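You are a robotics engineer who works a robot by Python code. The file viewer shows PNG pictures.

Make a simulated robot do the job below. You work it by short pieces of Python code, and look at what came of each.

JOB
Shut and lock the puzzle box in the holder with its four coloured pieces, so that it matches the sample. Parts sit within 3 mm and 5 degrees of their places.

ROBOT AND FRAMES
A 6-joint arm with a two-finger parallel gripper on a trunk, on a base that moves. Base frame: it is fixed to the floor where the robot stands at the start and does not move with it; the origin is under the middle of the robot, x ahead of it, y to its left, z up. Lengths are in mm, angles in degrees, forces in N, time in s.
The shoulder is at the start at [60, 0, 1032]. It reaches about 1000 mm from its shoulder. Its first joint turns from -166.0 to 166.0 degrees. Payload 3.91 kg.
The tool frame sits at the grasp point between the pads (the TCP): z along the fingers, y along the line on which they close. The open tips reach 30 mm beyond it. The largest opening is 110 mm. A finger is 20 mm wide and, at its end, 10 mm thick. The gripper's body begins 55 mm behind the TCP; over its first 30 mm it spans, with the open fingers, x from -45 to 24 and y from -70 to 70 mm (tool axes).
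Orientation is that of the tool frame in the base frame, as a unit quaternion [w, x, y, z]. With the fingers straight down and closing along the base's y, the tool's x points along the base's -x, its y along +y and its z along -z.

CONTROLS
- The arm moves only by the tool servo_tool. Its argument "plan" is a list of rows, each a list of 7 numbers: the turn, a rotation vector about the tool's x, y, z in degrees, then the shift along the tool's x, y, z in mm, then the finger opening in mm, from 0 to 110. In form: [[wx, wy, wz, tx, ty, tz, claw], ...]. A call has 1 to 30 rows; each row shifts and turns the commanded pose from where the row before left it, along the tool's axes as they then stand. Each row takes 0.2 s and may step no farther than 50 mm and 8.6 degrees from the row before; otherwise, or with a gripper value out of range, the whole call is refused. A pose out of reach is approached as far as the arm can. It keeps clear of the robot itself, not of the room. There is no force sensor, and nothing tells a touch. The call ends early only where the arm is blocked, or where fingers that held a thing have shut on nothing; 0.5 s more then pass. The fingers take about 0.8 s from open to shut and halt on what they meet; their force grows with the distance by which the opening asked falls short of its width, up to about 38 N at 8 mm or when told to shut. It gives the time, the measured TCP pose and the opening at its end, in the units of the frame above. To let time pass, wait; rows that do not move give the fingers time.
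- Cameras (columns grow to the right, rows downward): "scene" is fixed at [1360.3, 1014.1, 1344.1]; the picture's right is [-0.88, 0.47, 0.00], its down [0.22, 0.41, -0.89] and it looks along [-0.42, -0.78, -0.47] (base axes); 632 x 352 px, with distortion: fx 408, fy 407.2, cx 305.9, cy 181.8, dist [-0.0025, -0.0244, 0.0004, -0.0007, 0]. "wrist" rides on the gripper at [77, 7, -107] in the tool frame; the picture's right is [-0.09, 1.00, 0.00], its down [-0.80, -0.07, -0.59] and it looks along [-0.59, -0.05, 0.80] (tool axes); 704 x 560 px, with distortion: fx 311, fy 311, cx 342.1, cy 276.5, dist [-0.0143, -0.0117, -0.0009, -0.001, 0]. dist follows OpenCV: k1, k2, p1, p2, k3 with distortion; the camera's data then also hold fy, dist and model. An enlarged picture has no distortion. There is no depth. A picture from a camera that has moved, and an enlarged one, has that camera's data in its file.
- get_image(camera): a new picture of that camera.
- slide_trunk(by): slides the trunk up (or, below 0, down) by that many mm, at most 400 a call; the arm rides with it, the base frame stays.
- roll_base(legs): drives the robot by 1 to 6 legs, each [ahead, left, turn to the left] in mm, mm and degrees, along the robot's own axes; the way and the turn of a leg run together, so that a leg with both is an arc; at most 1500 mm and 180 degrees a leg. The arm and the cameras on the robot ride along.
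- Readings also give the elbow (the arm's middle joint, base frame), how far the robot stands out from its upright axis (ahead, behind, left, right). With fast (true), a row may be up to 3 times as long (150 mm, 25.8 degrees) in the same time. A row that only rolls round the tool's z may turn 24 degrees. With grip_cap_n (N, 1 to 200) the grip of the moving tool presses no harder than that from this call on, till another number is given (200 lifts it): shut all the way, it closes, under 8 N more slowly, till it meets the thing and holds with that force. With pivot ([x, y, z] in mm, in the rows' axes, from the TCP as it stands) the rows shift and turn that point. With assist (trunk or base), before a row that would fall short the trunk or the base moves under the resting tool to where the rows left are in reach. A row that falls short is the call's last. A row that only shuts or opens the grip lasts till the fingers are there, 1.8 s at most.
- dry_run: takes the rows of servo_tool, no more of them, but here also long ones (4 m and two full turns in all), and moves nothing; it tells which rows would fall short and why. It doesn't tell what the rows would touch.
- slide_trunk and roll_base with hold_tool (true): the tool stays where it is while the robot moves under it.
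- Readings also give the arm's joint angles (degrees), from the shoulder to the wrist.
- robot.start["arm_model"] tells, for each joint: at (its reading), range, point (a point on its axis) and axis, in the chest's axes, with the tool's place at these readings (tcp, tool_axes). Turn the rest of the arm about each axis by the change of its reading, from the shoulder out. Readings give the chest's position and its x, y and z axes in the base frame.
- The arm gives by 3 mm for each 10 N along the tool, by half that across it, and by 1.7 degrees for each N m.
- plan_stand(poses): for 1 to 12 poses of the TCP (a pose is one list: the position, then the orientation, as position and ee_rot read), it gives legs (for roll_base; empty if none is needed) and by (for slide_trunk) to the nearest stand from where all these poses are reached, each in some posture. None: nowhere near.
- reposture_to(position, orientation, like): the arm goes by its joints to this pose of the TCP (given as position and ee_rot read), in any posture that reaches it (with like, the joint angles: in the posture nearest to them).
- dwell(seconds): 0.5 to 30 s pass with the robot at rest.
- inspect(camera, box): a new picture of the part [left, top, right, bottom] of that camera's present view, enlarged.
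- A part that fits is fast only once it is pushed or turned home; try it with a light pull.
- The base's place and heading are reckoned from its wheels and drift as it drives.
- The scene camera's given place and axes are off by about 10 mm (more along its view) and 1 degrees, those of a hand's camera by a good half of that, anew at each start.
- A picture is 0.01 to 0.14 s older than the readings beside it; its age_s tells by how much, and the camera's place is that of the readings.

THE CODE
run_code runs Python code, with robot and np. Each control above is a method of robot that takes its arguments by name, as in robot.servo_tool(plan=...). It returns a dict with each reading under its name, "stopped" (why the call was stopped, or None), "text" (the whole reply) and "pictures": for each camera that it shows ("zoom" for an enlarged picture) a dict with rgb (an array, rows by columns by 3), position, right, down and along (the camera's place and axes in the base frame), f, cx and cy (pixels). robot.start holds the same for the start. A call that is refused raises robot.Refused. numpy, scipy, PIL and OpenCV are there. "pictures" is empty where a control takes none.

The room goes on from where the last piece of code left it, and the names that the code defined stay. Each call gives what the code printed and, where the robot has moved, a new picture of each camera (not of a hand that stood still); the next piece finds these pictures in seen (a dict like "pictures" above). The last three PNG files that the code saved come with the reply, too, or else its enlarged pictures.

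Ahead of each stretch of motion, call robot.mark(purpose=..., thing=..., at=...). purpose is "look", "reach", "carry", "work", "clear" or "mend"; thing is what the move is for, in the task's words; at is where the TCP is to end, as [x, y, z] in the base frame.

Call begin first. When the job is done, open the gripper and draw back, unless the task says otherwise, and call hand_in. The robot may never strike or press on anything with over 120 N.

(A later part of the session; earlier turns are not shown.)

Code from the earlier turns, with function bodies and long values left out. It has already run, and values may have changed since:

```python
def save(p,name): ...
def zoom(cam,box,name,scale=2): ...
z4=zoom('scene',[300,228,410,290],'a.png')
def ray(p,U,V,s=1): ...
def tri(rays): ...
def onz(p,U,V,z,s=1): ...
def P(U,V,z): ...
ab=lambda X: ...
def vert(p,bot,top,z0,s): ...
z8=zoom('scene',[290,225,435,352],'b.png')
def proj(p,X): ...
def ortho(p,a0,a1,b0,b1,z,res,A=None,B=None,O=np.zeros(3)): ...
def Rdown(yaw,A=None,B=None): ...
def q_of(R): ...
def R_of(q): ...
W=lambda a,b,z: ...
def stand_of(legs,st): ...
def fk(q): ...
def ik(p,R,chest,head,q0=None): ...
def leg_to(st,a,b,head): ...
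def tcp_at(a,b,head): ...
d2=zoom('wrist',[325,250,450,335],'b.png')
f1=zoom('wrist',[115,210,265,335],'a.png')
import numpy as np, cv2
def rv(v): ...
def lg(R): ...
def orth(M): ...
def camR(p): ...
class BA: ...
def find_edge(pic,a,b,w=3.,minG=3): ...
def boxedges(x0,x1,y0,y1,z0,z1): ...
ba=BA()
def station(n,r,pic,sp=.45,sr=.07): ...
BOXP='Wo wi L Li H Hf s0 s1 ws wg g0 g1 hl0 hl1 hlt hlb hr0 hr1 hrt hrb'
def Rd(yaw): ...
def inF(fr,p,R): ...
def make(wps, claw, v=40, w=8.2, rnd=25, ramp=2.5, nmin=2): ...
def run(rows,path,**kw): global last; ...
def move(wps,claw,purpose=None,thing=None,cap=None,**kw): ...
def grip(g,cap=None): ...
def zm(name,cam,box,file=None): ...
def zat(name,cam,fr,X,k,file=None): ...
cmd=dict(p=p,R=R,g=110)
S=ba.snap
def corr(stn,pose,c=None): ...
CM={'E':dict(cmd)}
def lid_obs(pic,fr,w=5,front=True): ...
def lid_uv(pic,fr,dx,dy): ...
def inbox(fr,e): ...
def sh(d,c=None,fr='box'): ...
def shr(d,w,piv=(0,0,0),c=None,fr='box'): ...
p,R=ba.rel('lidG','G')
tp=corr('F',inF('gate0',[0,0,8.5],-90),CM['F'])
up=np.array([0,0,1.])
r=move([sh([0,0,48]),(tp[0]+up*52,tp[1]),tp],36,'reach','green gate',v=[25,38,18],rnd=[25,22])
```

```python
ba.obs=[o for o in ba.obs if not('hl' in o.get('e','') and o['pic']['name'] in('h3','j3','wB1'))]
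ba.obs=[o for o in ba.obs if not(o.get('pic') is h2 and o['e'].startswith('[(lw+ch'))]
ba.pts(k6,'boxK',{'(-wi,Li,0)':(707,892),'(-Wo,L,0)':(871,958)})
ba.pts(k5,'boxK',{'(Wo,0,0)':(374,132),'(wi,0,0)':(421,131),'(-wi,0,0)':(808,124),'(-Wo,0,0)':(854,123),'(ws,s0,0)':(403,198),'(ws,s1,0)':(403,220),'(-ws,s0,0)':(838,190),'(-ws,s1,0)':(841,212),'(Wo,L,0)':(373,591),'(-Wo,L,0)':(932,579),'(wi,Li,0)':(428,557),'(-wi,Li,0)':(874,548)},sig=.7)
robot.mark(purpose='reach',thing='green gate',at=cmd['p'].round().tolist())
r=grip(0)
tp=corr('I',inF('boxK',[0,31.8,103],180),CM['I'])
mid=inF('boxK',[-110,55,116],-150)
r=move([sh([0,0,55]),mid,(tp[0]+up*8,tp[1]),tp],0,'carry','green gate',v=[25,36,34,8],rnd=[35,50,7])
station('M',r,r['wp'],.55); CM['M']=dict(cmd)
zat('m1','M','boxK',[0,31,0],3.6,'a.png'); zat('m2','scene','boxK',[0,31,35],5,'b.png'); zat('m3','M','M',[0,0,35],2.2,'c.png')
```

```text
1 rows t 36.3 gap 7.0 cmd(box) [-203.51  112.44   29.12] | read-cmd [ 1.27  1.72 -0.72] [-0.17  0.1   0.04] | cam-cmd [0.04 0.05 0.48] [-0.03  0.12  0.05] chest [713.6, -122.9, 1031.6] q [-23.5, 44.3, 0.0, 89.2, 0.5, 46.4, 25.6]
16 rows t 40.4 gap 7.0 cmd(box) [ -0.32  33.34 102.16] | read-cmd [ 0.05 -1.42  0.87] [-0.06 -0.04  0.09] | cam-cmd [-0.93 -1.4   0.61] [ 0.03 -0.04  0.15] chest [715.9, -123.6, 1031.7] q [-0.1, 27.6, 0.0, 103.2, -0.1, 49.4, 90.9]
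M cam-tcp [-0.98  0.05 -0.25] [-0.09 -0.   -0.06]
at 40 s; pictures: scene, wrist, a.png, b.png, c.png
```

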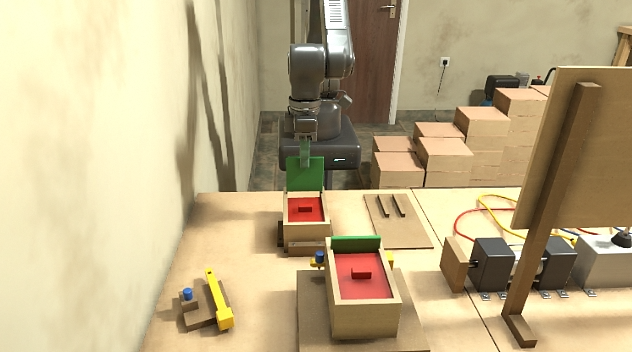

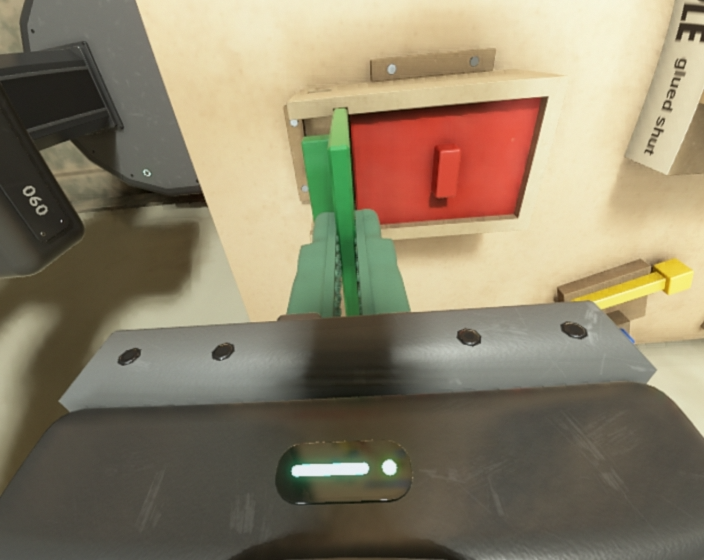

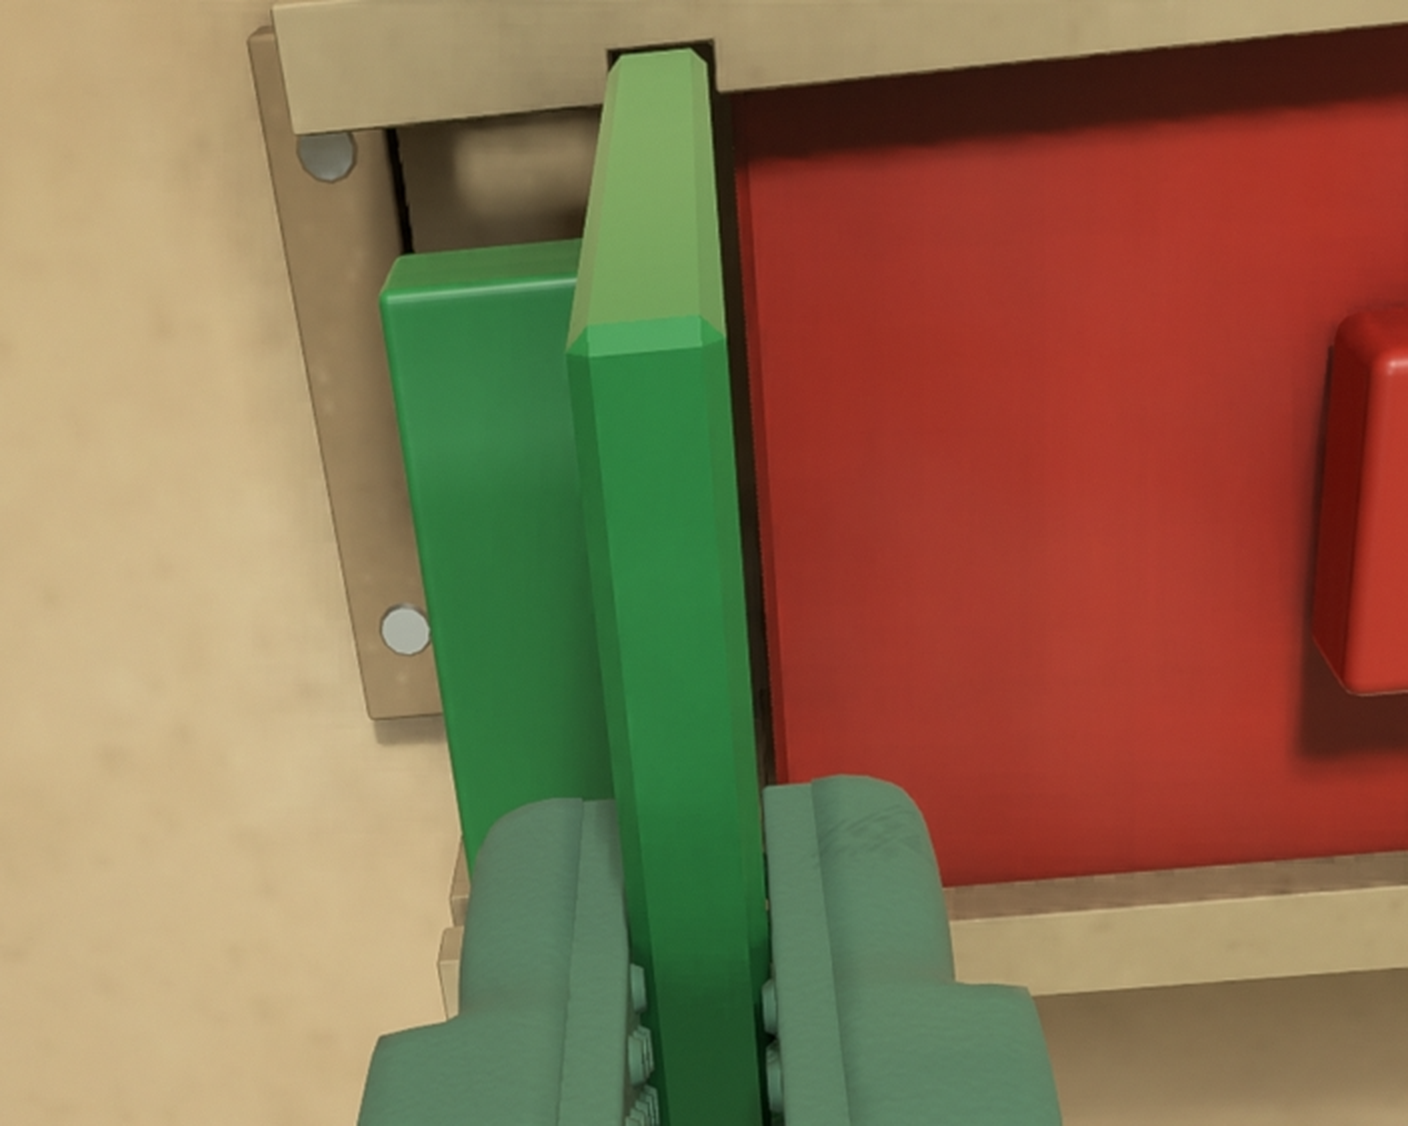

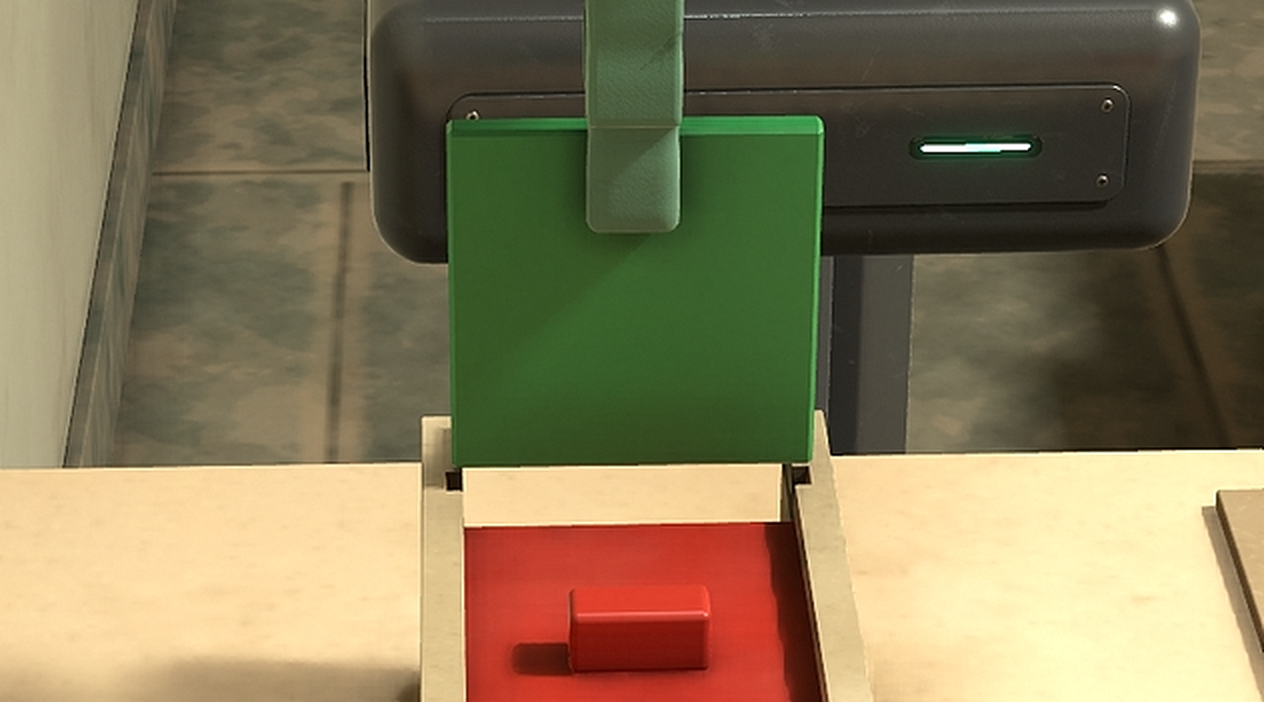

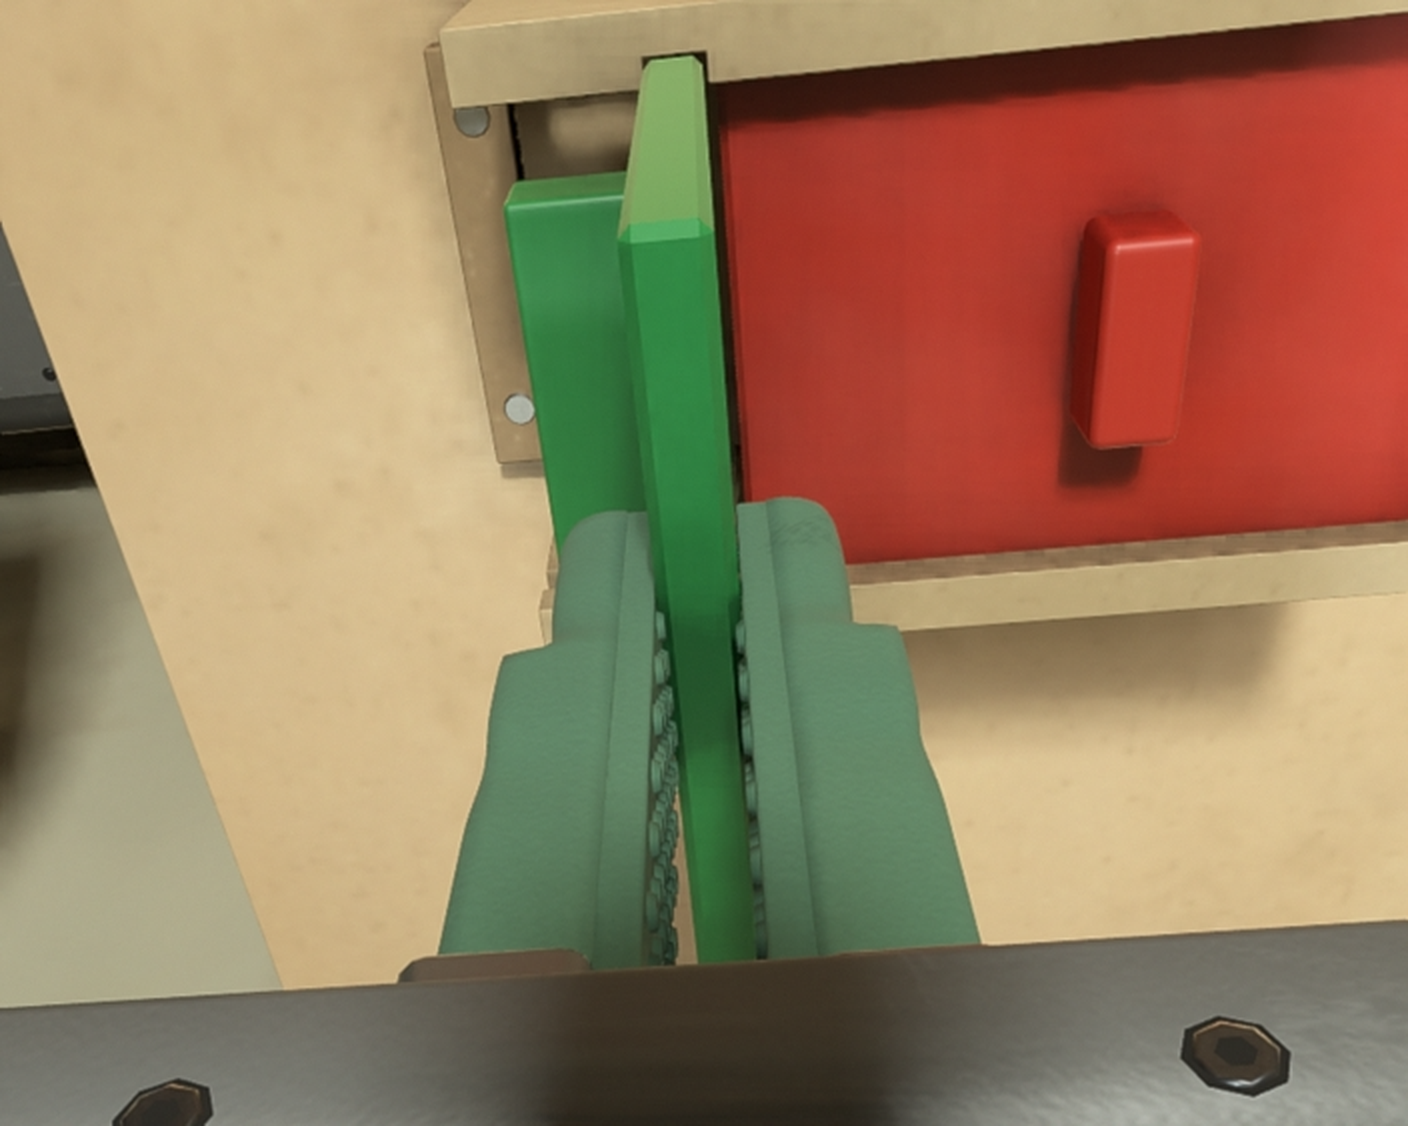

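```python
p,R=ba.rel('gate0','K'); p[1]=0; ba.frame('gateM',p,R,.6,.5,'M')
ba.pts(m1,'gateM',{'(gt-ch,-gw+ch,0)':(588,357),'(-gt+ch,-gw+ch,0)':(704,348),'(gt-ch,-gw,-ch)':(587,325),'(-gt+ch,-gw,-ch)':(701,316),'(gt,-gw+ch,-ch)':(566,351),'(-gt,-gw+ch,-ch)':(726,338),'(gt-ch,-gw,ch-gh)':(624,55),'(-gt+ch,-gw,ch-gh)':(691,48),'(-gt,-gw+ch,ch-gh)':(707,62)},sig=.7)
ba.pts(m1,'boxK',{'(-ws,s0,0)':(606,49),'(-ws,s1,0)':(714,38),'(-wi,s1,0)':(718,93),'(-wi,0,0)':(294,135)},sig=.8)
ba.pts(m3,'boxK',{'(-Wo,0,0)':(440,30),'(-wi,0,0)':(453,109)},sig=.8)
S(m3,'boxK','[(-wi,0,0),(-wi,50,0)]',uv=[(712,82),(1400,15)])
S(m3,'boxK','[(Wo,0,0),(Wo,50,0)]',uv=[(905,630),(1270,602)])
S(m3,'boxK','[(wi,0,0),(wi,50,0)]',uv=[(855,584),(1400,542)])
S(m3,'gateM','[(gt,-gw,-ch),(gt,gw,-ch)]',uv=[(681,800),(697,962)],w=2.5)
ba.pts(m2,'boxK',{'(Wo,0,0)':(421,417),'(ws,s1,0)':(446,490),'(-ws,s1,0)':(811,483)},sig=.8)
S(m2,'gateM','[(gt-ch,gw,0),(gt-ch,gw,-gh)]',uv=[(449,270),(451,410)],w=2.5)
S(m2,'gateM','[(-gt+ch,-gw,0),(-gt+ch,-gw,-gh)]',uv=[(825,135),(815,410)],w=2.5)
S(m2,'gateM','[(-gt+ch,-gw,-gh),(-gt+ch,gw,-gh)]',uv=[(468,467),(780,463)],w=2.5)
S(m2,'gateM','[(gt-ch,-gw,0),(gt-ch,gw,0)]',uv=[(688,117),(818,116)],w=2.5)
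S(m2,'gateM','[(gt-ch,-gw,0),(gt-ch,gw,0)]',uv=[(485,120),(582,119)],w=2.5)
ba.solve(); ba.show(BOXP+' gw gt gh ch fo fh'); ba.showf('boxK','box'); ba.showf('gateM','boxK'); ba.showf('gateM','M'); ba.showf('M','box')
def infr(fr,e,to): p,R=ba.rel(fr,to); return np.atleast_2d(ba.ev(e))@R.T+p
print(infr('gateM','[(0,-gw,-gh),(0,gw,-gh),(0,-gw,0),(0,gw,0)]','boxK'),ba.ev('(s0+s1)/2'))
print('lid rear',ba.hit(m1,736,200,'boxK',2,-10),ba.hit(m1,775,780,'boxK',2,-10))
zm('m4','M',[550,235,704,358],'a.png'); zm('m5','scene',[160,262,266,334],'b.png')
```

```text
rms 0.59 n 672
  out d1 box (-wi,Li,-Hf) [ 2.7 -0.9]
  out h3 box (wi,s0,-g1) [ 2.5 -0.6]
Wo=49.67±0.07, wi=39.98±0.06, L=165.31±0.25, Li=155.58±0.23, H=73.94±0.25, Hf=66.55±0.23, s0=27.27±0.07, s1=36.29±0.07, ws=43.95±0.07, wg=43.98±0.10, g0=7.57±0.13, g1=14.91±0.11, hl0=8.26±0.17, hl1=25.26±0.17, hlt=36.71±0.29, hlb=52.02±0.26, hr0=9.32±0.13, hr1=24.11±0.16, hrt=39.56±0.21, hrb=49.26±0.22, gw=43.38±0.09, gt=4.01±0.03, gh=89.79±0.18, ch=1.20±0.03, fo=23.78±0.19, fh=13.79±0.40
boxK in box [ 0.21  0.53 -0.01] ypr [ 0.1  0.  -0. ] delta [ 0.13 -0.02 -0.   -0.    0.    0.03] sd [0.11 0.17 0.02 0.01 0.01 0.06]
gateM in boxK [-1.03 31.93 94.97] ypr [-90.23  -0.31   0.08] delta [-0.04 -0.77 -0.06 -0.05 -0.1   0.02] sd [0.06 0.12 0.27 0.06 0.06 0.08]
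gateM in M [0.98 0.05 7.81] ypr [-89.88   0.06 180.  ] delta [-0.04 -0.77 -0.06 -0.05 -0.1   0.02] sd [0.06 0.12 0.27 0.06 0.06 0.08]
M in box [  0.11  32.44 102.78] ypr [ 179.99    0.08 -179.75] delta [-0.69  0.45 -0.03 -0.01  0.01 -0.  ] sd [0.25 0.27 0.29 0.07 0.06 0.05]
[[-44.29  31.61   5.11]
 [ 42.47  31.26   5.24]
 [-44.41  32.1   94.91]
 [ 42.35  31.75  95.03]] 31.77751691844647
lid rear [-29.52  37.18 -10.  ] [ 27.11  37.06 -10.  ]
at 40 s; pictures: a.png, b.png
```

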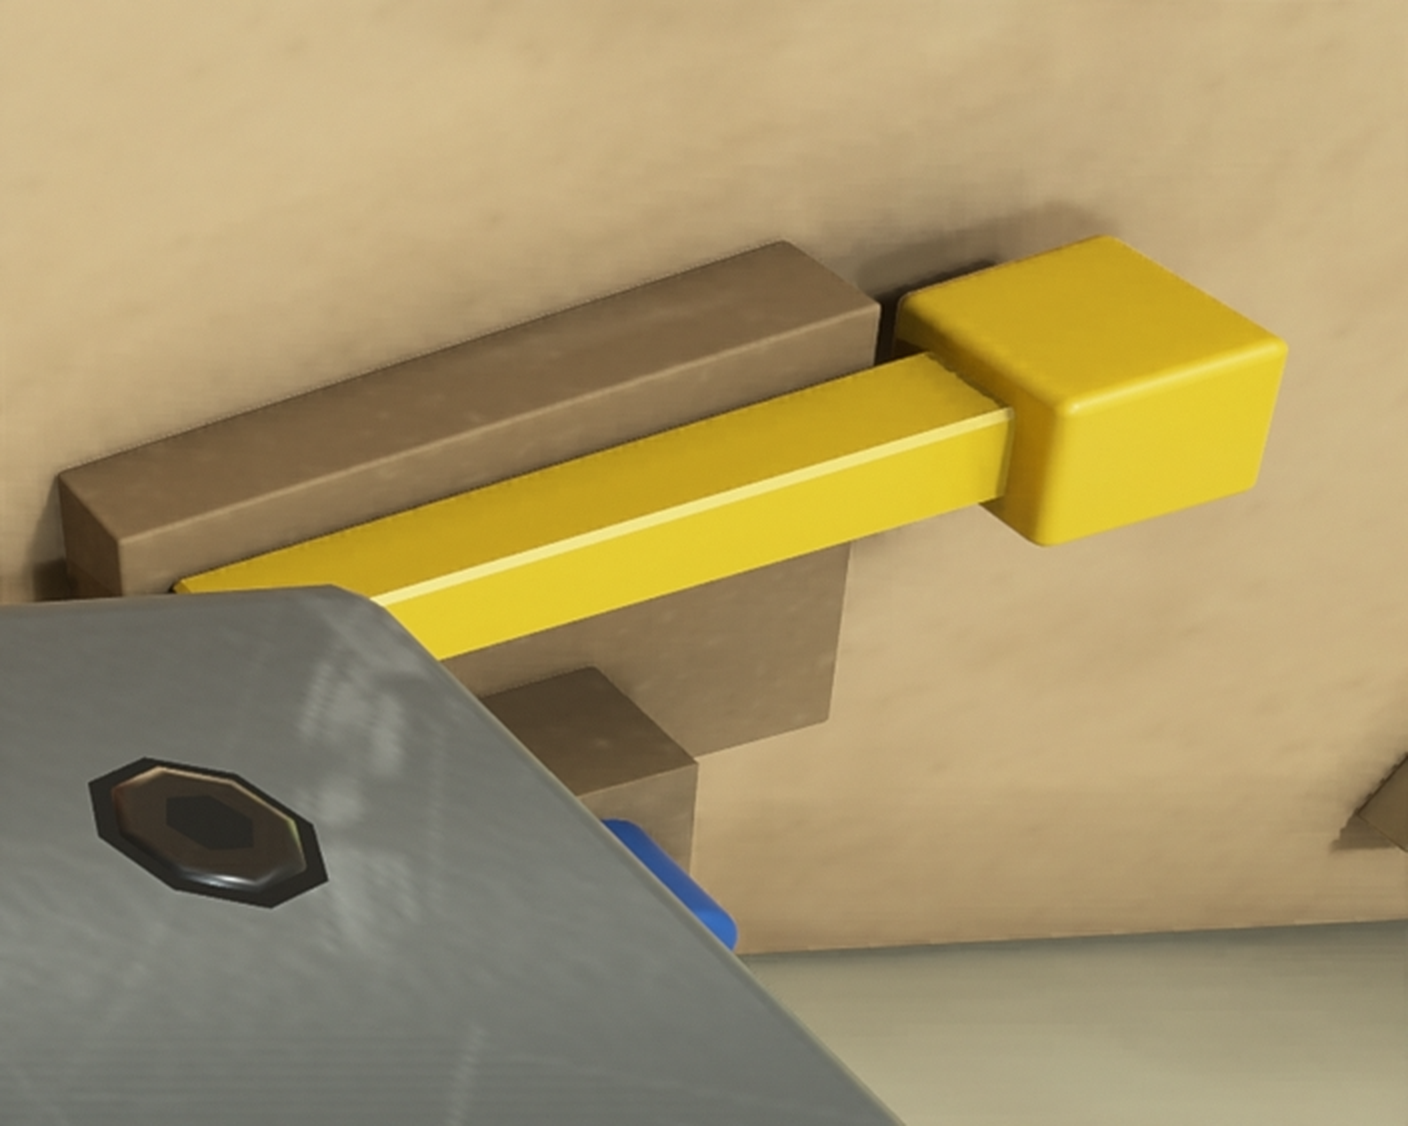

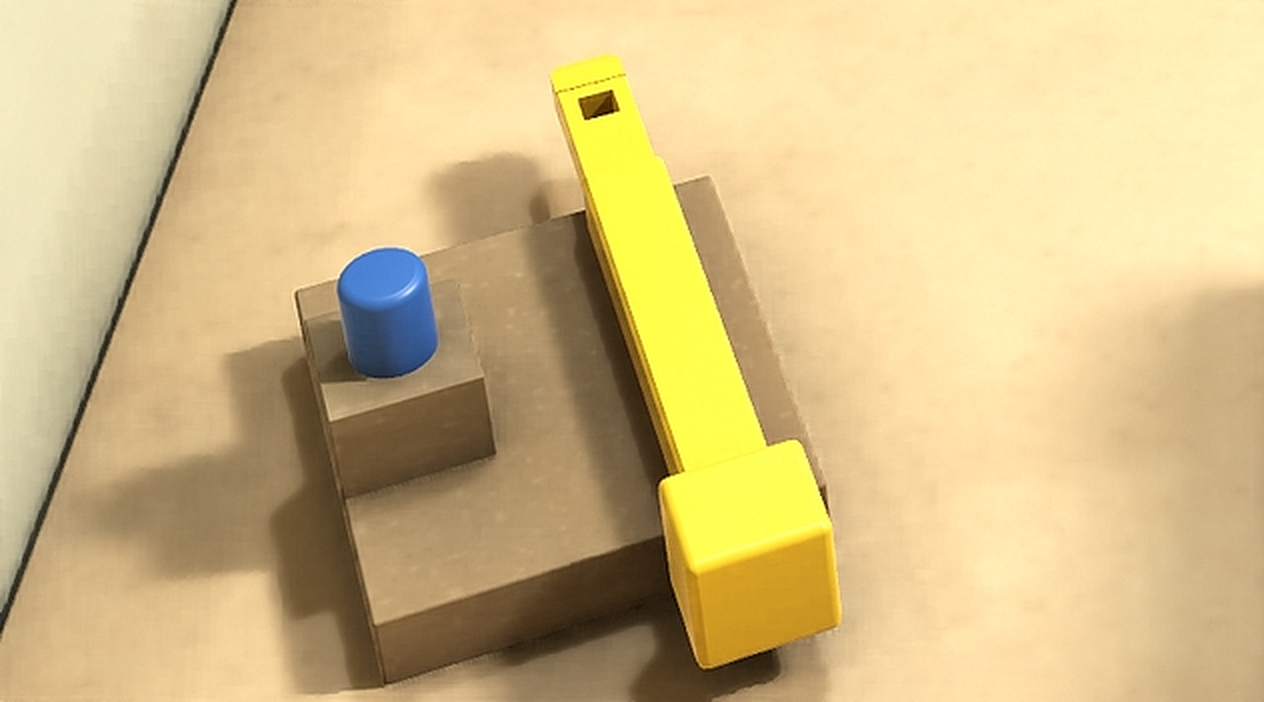

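```python
def place(held,stn,fr,p,yaw,c=None):
    c=CM[stn] if c is None else c
    hp,hR=ba.rel(held,stn); q,Q=inF(fr,p,rv([0,0,yaw]) if np.isscalar(yaw) else yaw); R=Q@hR.T
    return corr(stn,(q-R@hp,R),c)
G=lambda z: place('gateM','M','boxK',[0,31.78,z],-90)
r=move([G(93),G(83)],0,'work','green gate',v=[1.5,3],rnd=.5,ramp=1.2)
station('N',r,r['wp'],.55); CM['N']=dict(cmd)
zat('n1','N','N',[0,0,35],2.2,'a.png'); zat('n2','scene','boxK',[0,31,35],5,'b.png')
```

```text
6 rows t 41.9 gap 7.0 cmd(box) [ 0.9  33.22 90.04] | read-cmd [-0.02  0.16 -1.16] [ 0.12 -0.23 -0.14] | cam-cmd [-0.72 -2.25  0.33] [ 0.23 -0.13 -0.11] chest [715.9, -123.6, 1031.7] q [0.0, 28.8, 0.0, 104.2, -0.1, 46.7, 90.8]
N cam-tcp [-0.76 -2.39  1.49] [-0.1   0.1  -0.03]
at 42 s; pictures: scene, wrist, a.png, b.png
```

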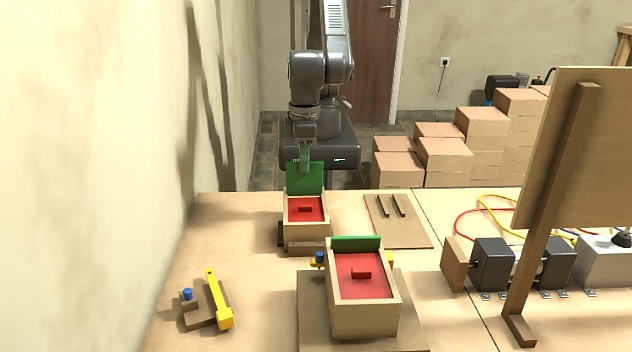

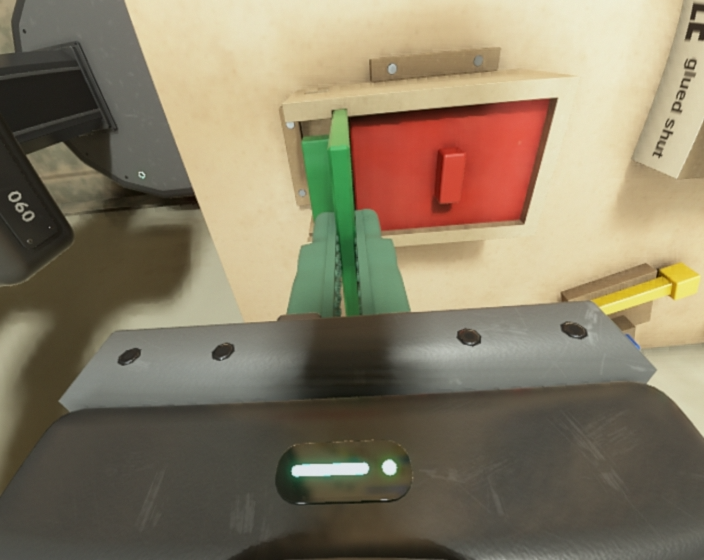

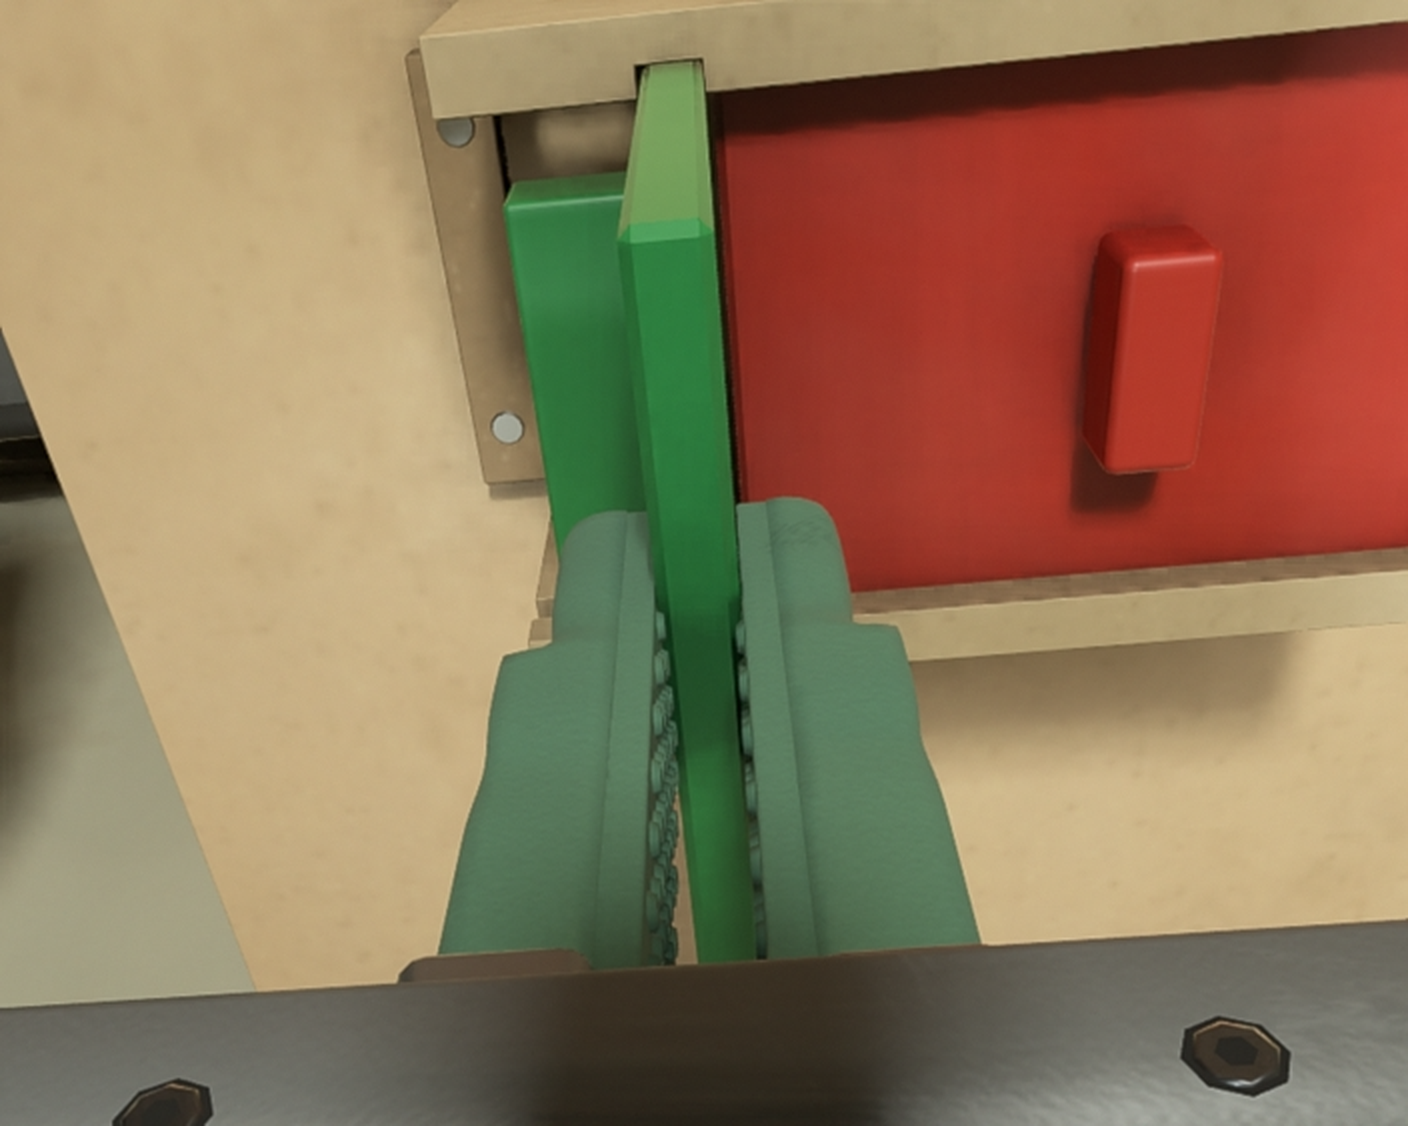

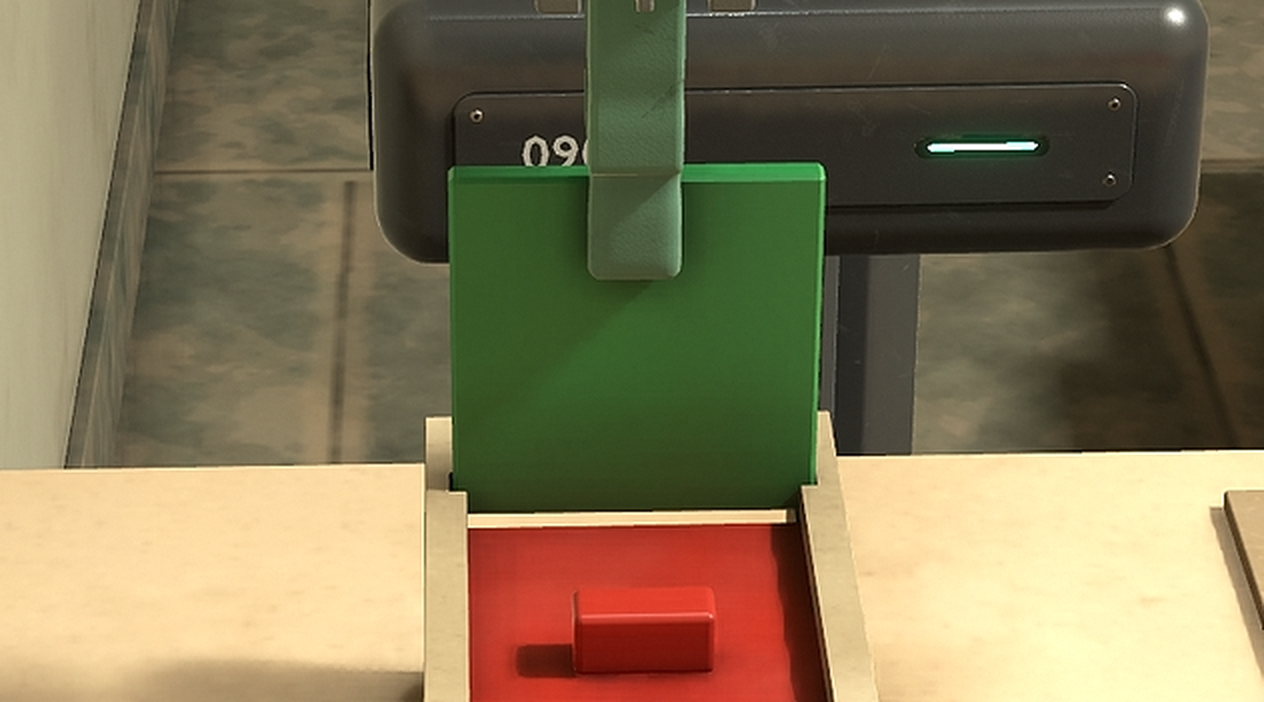

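```python
G=lambda z: place('gateM','M','boxK',[0,31.65,z],-90)
r=move([G(70),G(30),G(22.2)],0,'work','green gate',v=[6,10,3.5],rnd=.5,ramp=1.5)
station('O',r,r['wp'],.55); CM['O']=dict(cmd)
zat('o1','O','O',[0,0,35],2.0,'a.png'); zat('o2','scene','boxK',[0,70,0],6,'b.png')
```

```text
10 rows t 44.1 gap 7.0 cmd(box) [ 0.89 33.09 29.24] | read-cmd [0.79 0.49 1.94] [ 0.15  0.13 -0.14] | cam-cmd [-1.67 -2.1   2.6 ] [ 0.22  0.04 -0.18] chest [715.9, -123.7, 1031.8] q [0.0, 36.3, 0.0, 106.4, 0.1, 37.1, 90.7]
O cam-tcp [-2.52 -2.52  0.66] [-0.06 -0.09  0.04]
at 44 s; pictures: scene, wrist, a.png, b.png
```

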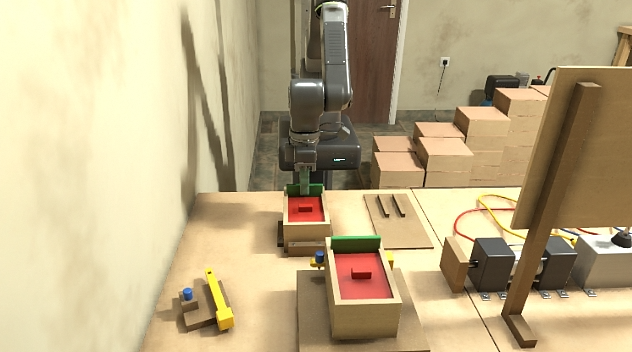

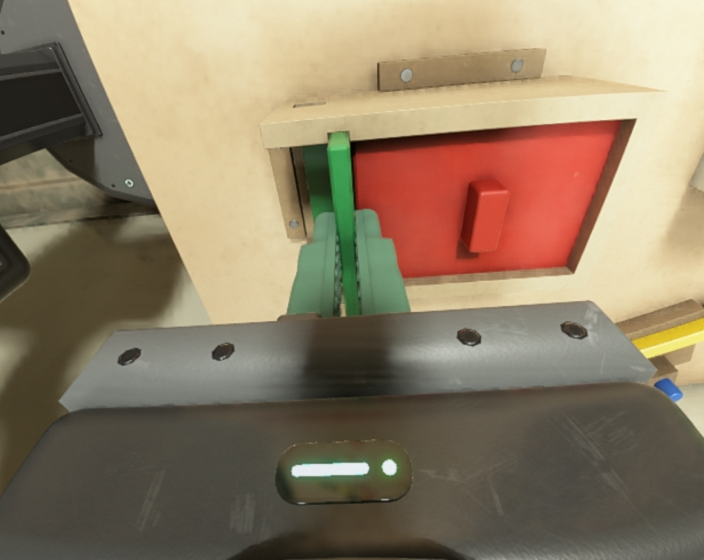

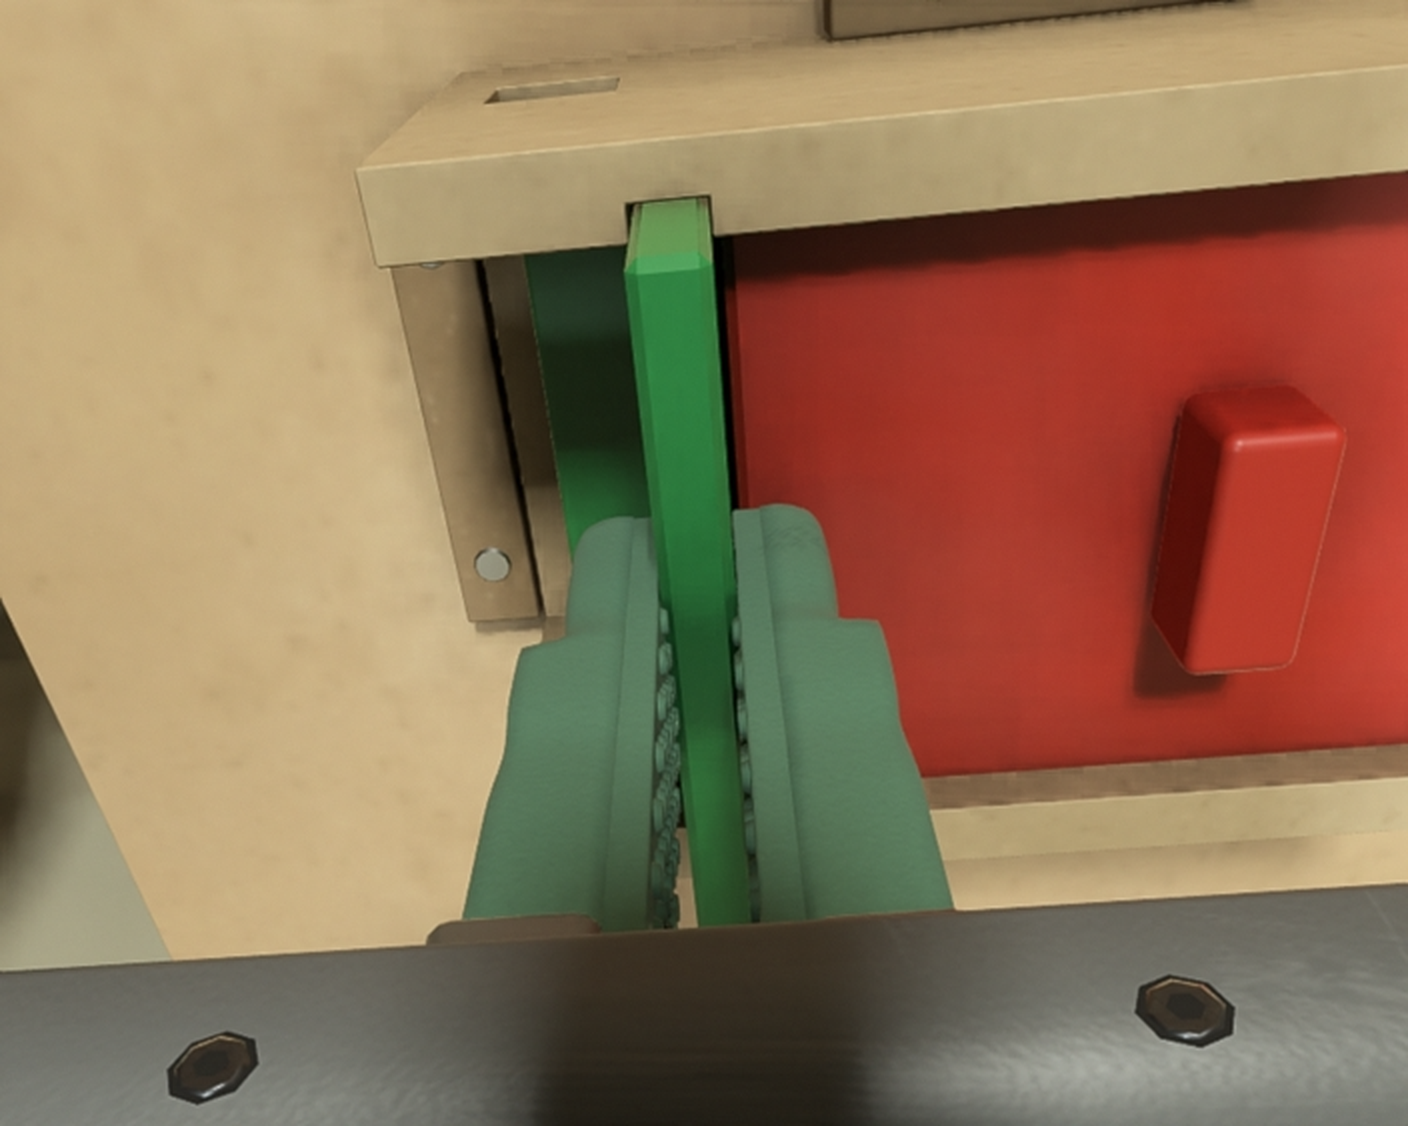

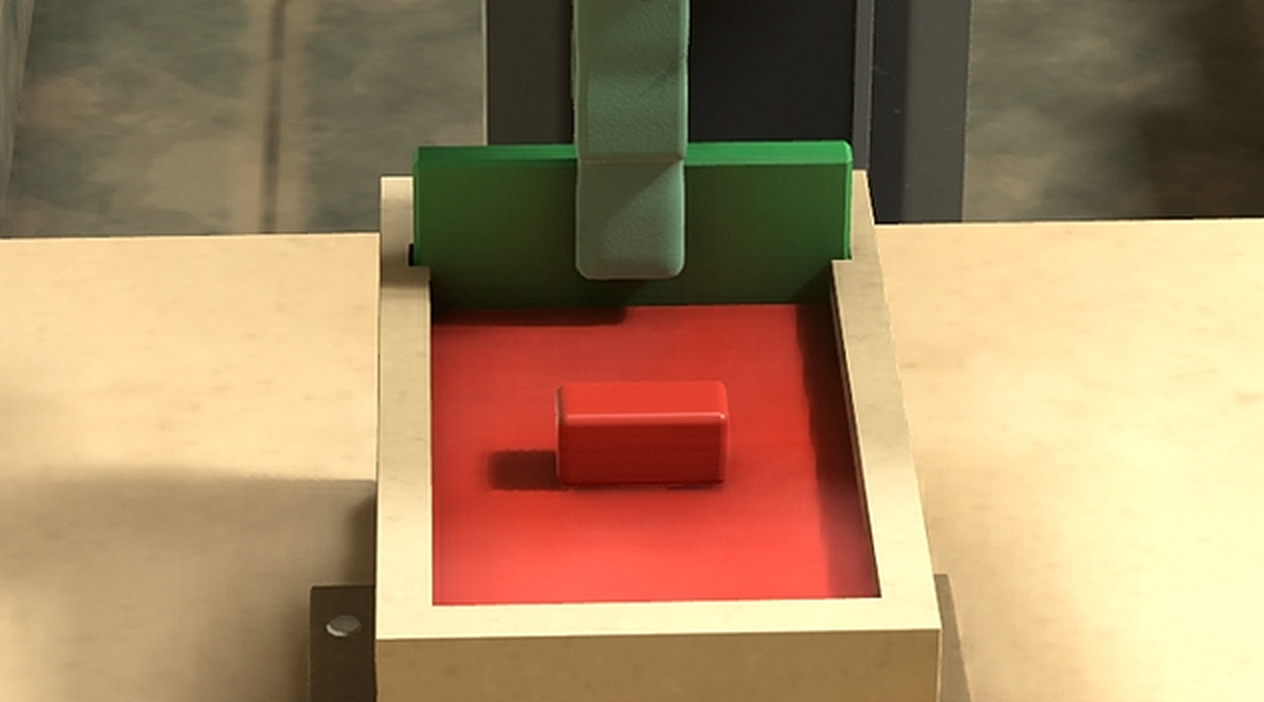

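```python
print('gate top',ba.hit(o2,423,167,'boxK',1,36),ba.hit(o2,848,162,'boxK',1,36))
print('rails',[ba.hit(k2,*uv,'boxK',2,-57) for uv in [(514,393),(421,152),(462,150),(750,387)]], ba.hit(k2,511,436,'boxK',2,-68.9),ba.hit(k2,744,433,'boxK',2,-68.9))
print('wall',ba.hit(m4,740,953,'boxK',2,-74),ba.hit(m4,1400,920,'boxK',2,-74),ba.hit(m5,237,0,'boxK',2,-74),ba.hit(m5,3,637,'boxK',2,-74))
a=ba.hit(m5,598,104,'box',2,-46.5); b=ba.hit(m5,750,505,'box',2,-39); print(a,b)
yw=np.degrees(np.arctan2(*(a-b)[[1,0]])); o=b+rv([0,0,yw])@[12,0,-12]
ba.frame('bar0',o,rv([0,0,yw]),5,[.1,.1,3],'box')
ba.pars(1,bw=8,bh=7,hd=12,tw2=6.9,th2=4.35,ph=3.3); ba.pars(3,bs=89,bp=110.7,bt=128); ba.pars(.3,bc=1.)
ba.pts(m5,'bar0',{'(bp+ph,ph,th2)':(578,97),'(bp+ph,-ph,th2)':(613,89),'(bp-ph,-ph,th2)':(620,111),'(bp-ph,ph,th2)':(584,120)})
ba.pts(f1,'bar0',{'(bp+ph,ph,th2)':(1114,657),'(bp+ph,-ph,th2)':(1143,644),'(bp-ph,-ph,th2)':(1163,665),'(bp-ph,ph,th2)':(1135,680)})
S(m5,'bar0','[(0,-bw,bh-bc),(bs,-bw,bh-bc)]',uv=[(665,162),(766,445)],w=2.5)
S(m5,'bar0','[(0,bw,bc-bh),(bs,bw,bc-bh)]',uv=[(590,240),(668,472)],w=2.5)
S(m4,'bar0','[(0,-bw,bc-bh),(bs,-bw,bc-bh)]',uv=[(182,579),(928,352)],w=2.5)
S(m4,'bar0','[(0,bw-bc,bh),(bs,bw-bc,bh)]',uv=[(440,660),(1000,497)],w=2.5)
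S(m4,'bar0','[(0,-bw,bh-bc),(bs,-bw,bh-bc)]',uv=[(375,598),(1005,407)],w=2)
S(m4,'bar0','[(0,bc-bw,bh),(bs,bc-bw,bh)]',uv=[(388,608),(1008,419)],w=2)
S(k4,'bar0','[(0,-bw,bc-bh),(bs,-bw,bc-bh)]',uv=[(152,413),(785,737)],w=2.5,sig=.8)
S(k4,'bar0','[(0,bw-bc,bh),(bs,bw-bc,bh)]',uv=[(5,581),(595,858)],w=2.5,sig=.8)
ba.pts(k4,'bar0',{'(bs-bc,-bw,bc-bh)':(151,413),'(bs-bc,-bw,bh-bc)':(54,512)},sig=1.5)
S(f1,'bar0','[(0,-bw,bc-bh),(bs,-bw,bc-bh)]',uv=[(1250,700),(1405,878)],w=2.5)
S(f1,'bar0','[(0,bw,bh-bc),(bs,bw,bh-bc)]',uv=[(1172,758),(1380,998)],w=2.5)
# head: rounded edges seen in outline lie about 0.45 mm inside
S(m4,'bar0','[(-2*hd,.45-hd,.45-hd),(0,.45-hd,.45-hd)]',uv=[(905,294),(1100,235)],w=2.5,sig=.8)
S(m4,'bar0','[(-2*hd,hd-.45,hd-.45),(0,hd-.45,hd-.45)]',uv=[(1048,547),(1252,488)],w=2.5,sig=.8)
S(m4,'bar0','[(.45-2*hd,-hd,hd-.45),(.45-2*hd,hd,hd-.45)]',uv=[(1288,348),(1256,484)],w=2.5,sig=.8)
S(m4,'bar0','[(.45-2*hd,.45-hd,-hd),(.45-2*hd,.45-hd,hd)]',uv=[(1112,236),(1284,340)],w=2.5,sig=.8)
S(m5,'bar0','[(.45-2*hd,-hd,.45-hd),(.45-2*hd,hd,.45-hd)]',uv=[(708,668),(838,627)],w=2.5,sig=.8)
S(m4,'bar0','[(-.45,hd-.45,-hd),(-.45,hd-.45,hd)]',uv=[(982,504),(1040,545)],w=2.5,sig=.8)
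ba.solve(); ba.show('bw bh bc hd bs bp ph th2'); ba.showf('bar0','box')
print('pin top',tri([ba.ray(m5,382,273,'box'),ba.ray(f1,1093,1022,'box')]),'base',ba.hit(m5,393,348,'box',2,-40))
tp=inF('bar0',[-13.5,0,21.5],0)
print(ik(*tp,np.array(last['chest position']),63.2))
```

```text
gate top [40.32 36.   22.5 ] [-43.37  36.    22.06]
rails [array([-200.65,   45.15,  -57.  ]), array([-201.22,  -53.76,  -57.  ]), array([-210.68,  -54.33,  -57.  ]), array([-250.39,   44.64,  -57.  ])] [-201.62   43.38  -68.9 ] [-250.78   44.01  -68.9 ]
wall [285.77 407.36 -74.  ] [286.3  509.54 -74.  ] [286.66 187.56 -74.  ] [286.57 363.24 -74.  ]
[194.38 256.99 -46.5 ] [148.75 371.44 -39.  ]
rms 0.65 n 724
  out d1 box (-wi,Li,-Hf) [ 2.8 -1.1]
  out h3 box (wi,s0,-g1) [ 2.5 -0.6]
  out m4 bar0 [(-2*hd,.45-hd,.45-hd),(0,.45-hd,.45-hd)] [4.3 3.5]
  out m4 bar0 [(-2*hd,hd-.45,hd-.45),(0,hd-.45,hd-.45)] [-3.9 -4. ]
bw=8.03±0.05, bh=7.05±0.06, bc=1.07±0.06, hd=12.25±0.05, bs=88.54±0.46, bp=110.33±0.40, ph=3.49±0.11, th2=4.32±0.28
bar0 in box [154.35 358.93 -51.82] ypr [-68.69  -0.03   0.03] delta [ 1.69  0.56 -0.82  0.03 -0.03 -0.43] sd [0.51 0.42 0.24 0.1  0.07 0.1 ]
pin top (array([218.28, 330.51, -21.38]), [np.float64(0.4280283332985172), np.float64(0.4280283332984937)]) base [219.21 330.06 -40.  ]
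(array([ 11.66,  80.71,   0.  ,  20.88,  -0.04,  78.44, -32.28]), np.float64(1.356992618115016e-12))
at 44 s; pictures: none, as the robot has not moved
```

```python
robot.mark(purpose='clear',thing='green gate',at=sh([0,0,45])[0].round().tolist())
r=grip(46)
tp=corr('K',inF('bar0',[-13.5,0,21.5],0),CM['K'])
r=move([sh([0,0,50]),(tp[0]+up*70,tp[1]),tp],46,'reach','yellow bar',v=[25,40,20],rnd=[22,30])
station('P',r,r['wp'],.6); CM['P']=dict(cmd)
zat('p1','P','bar0',[20,0,0],1.8,'a.png'); zm('p2','scene',[160,262,266,334],'b.png'); zat('p3','scene','box',[0,80,-5],6,'c.png')
```

```text
1 rows t 44.9 gap 45.9 cmd(box) [ 0.9  33.07 29.26] | read-cmd [-1.14  0.5  -1.26] [ 0.04  0.1  -0.14] | cam-cmd [-0.14 -1.8   0.35] [ 0.08 -0.06 -0.11] chest [715.9, -123.6, 1031.7] q [0.0, 36.5, 0.0, 106.4, 0.1, 37.0, 90.6]
21 rows t 49.8 gap 45.9 cmd(box) [150.01 372.   -30.06] | read-cmd [-0.47  1.37  0.51] [ 0.12  0.16 -0.12] | cam-cmd [0.16 0.64 1.84] [ 0.13  0.28 -0.05] chest [716.5, -122.5, 1031.5] q [11.9, 80.5, 0.0, 20.8, 0.5, 78.6, -32.3]
P cam-tcp [ 0.62 -0.75  1.33] [-0.11 -0.05 -0.07]
at 50 s; pictures: scene, wrist, a.png, b.png, c.png
```

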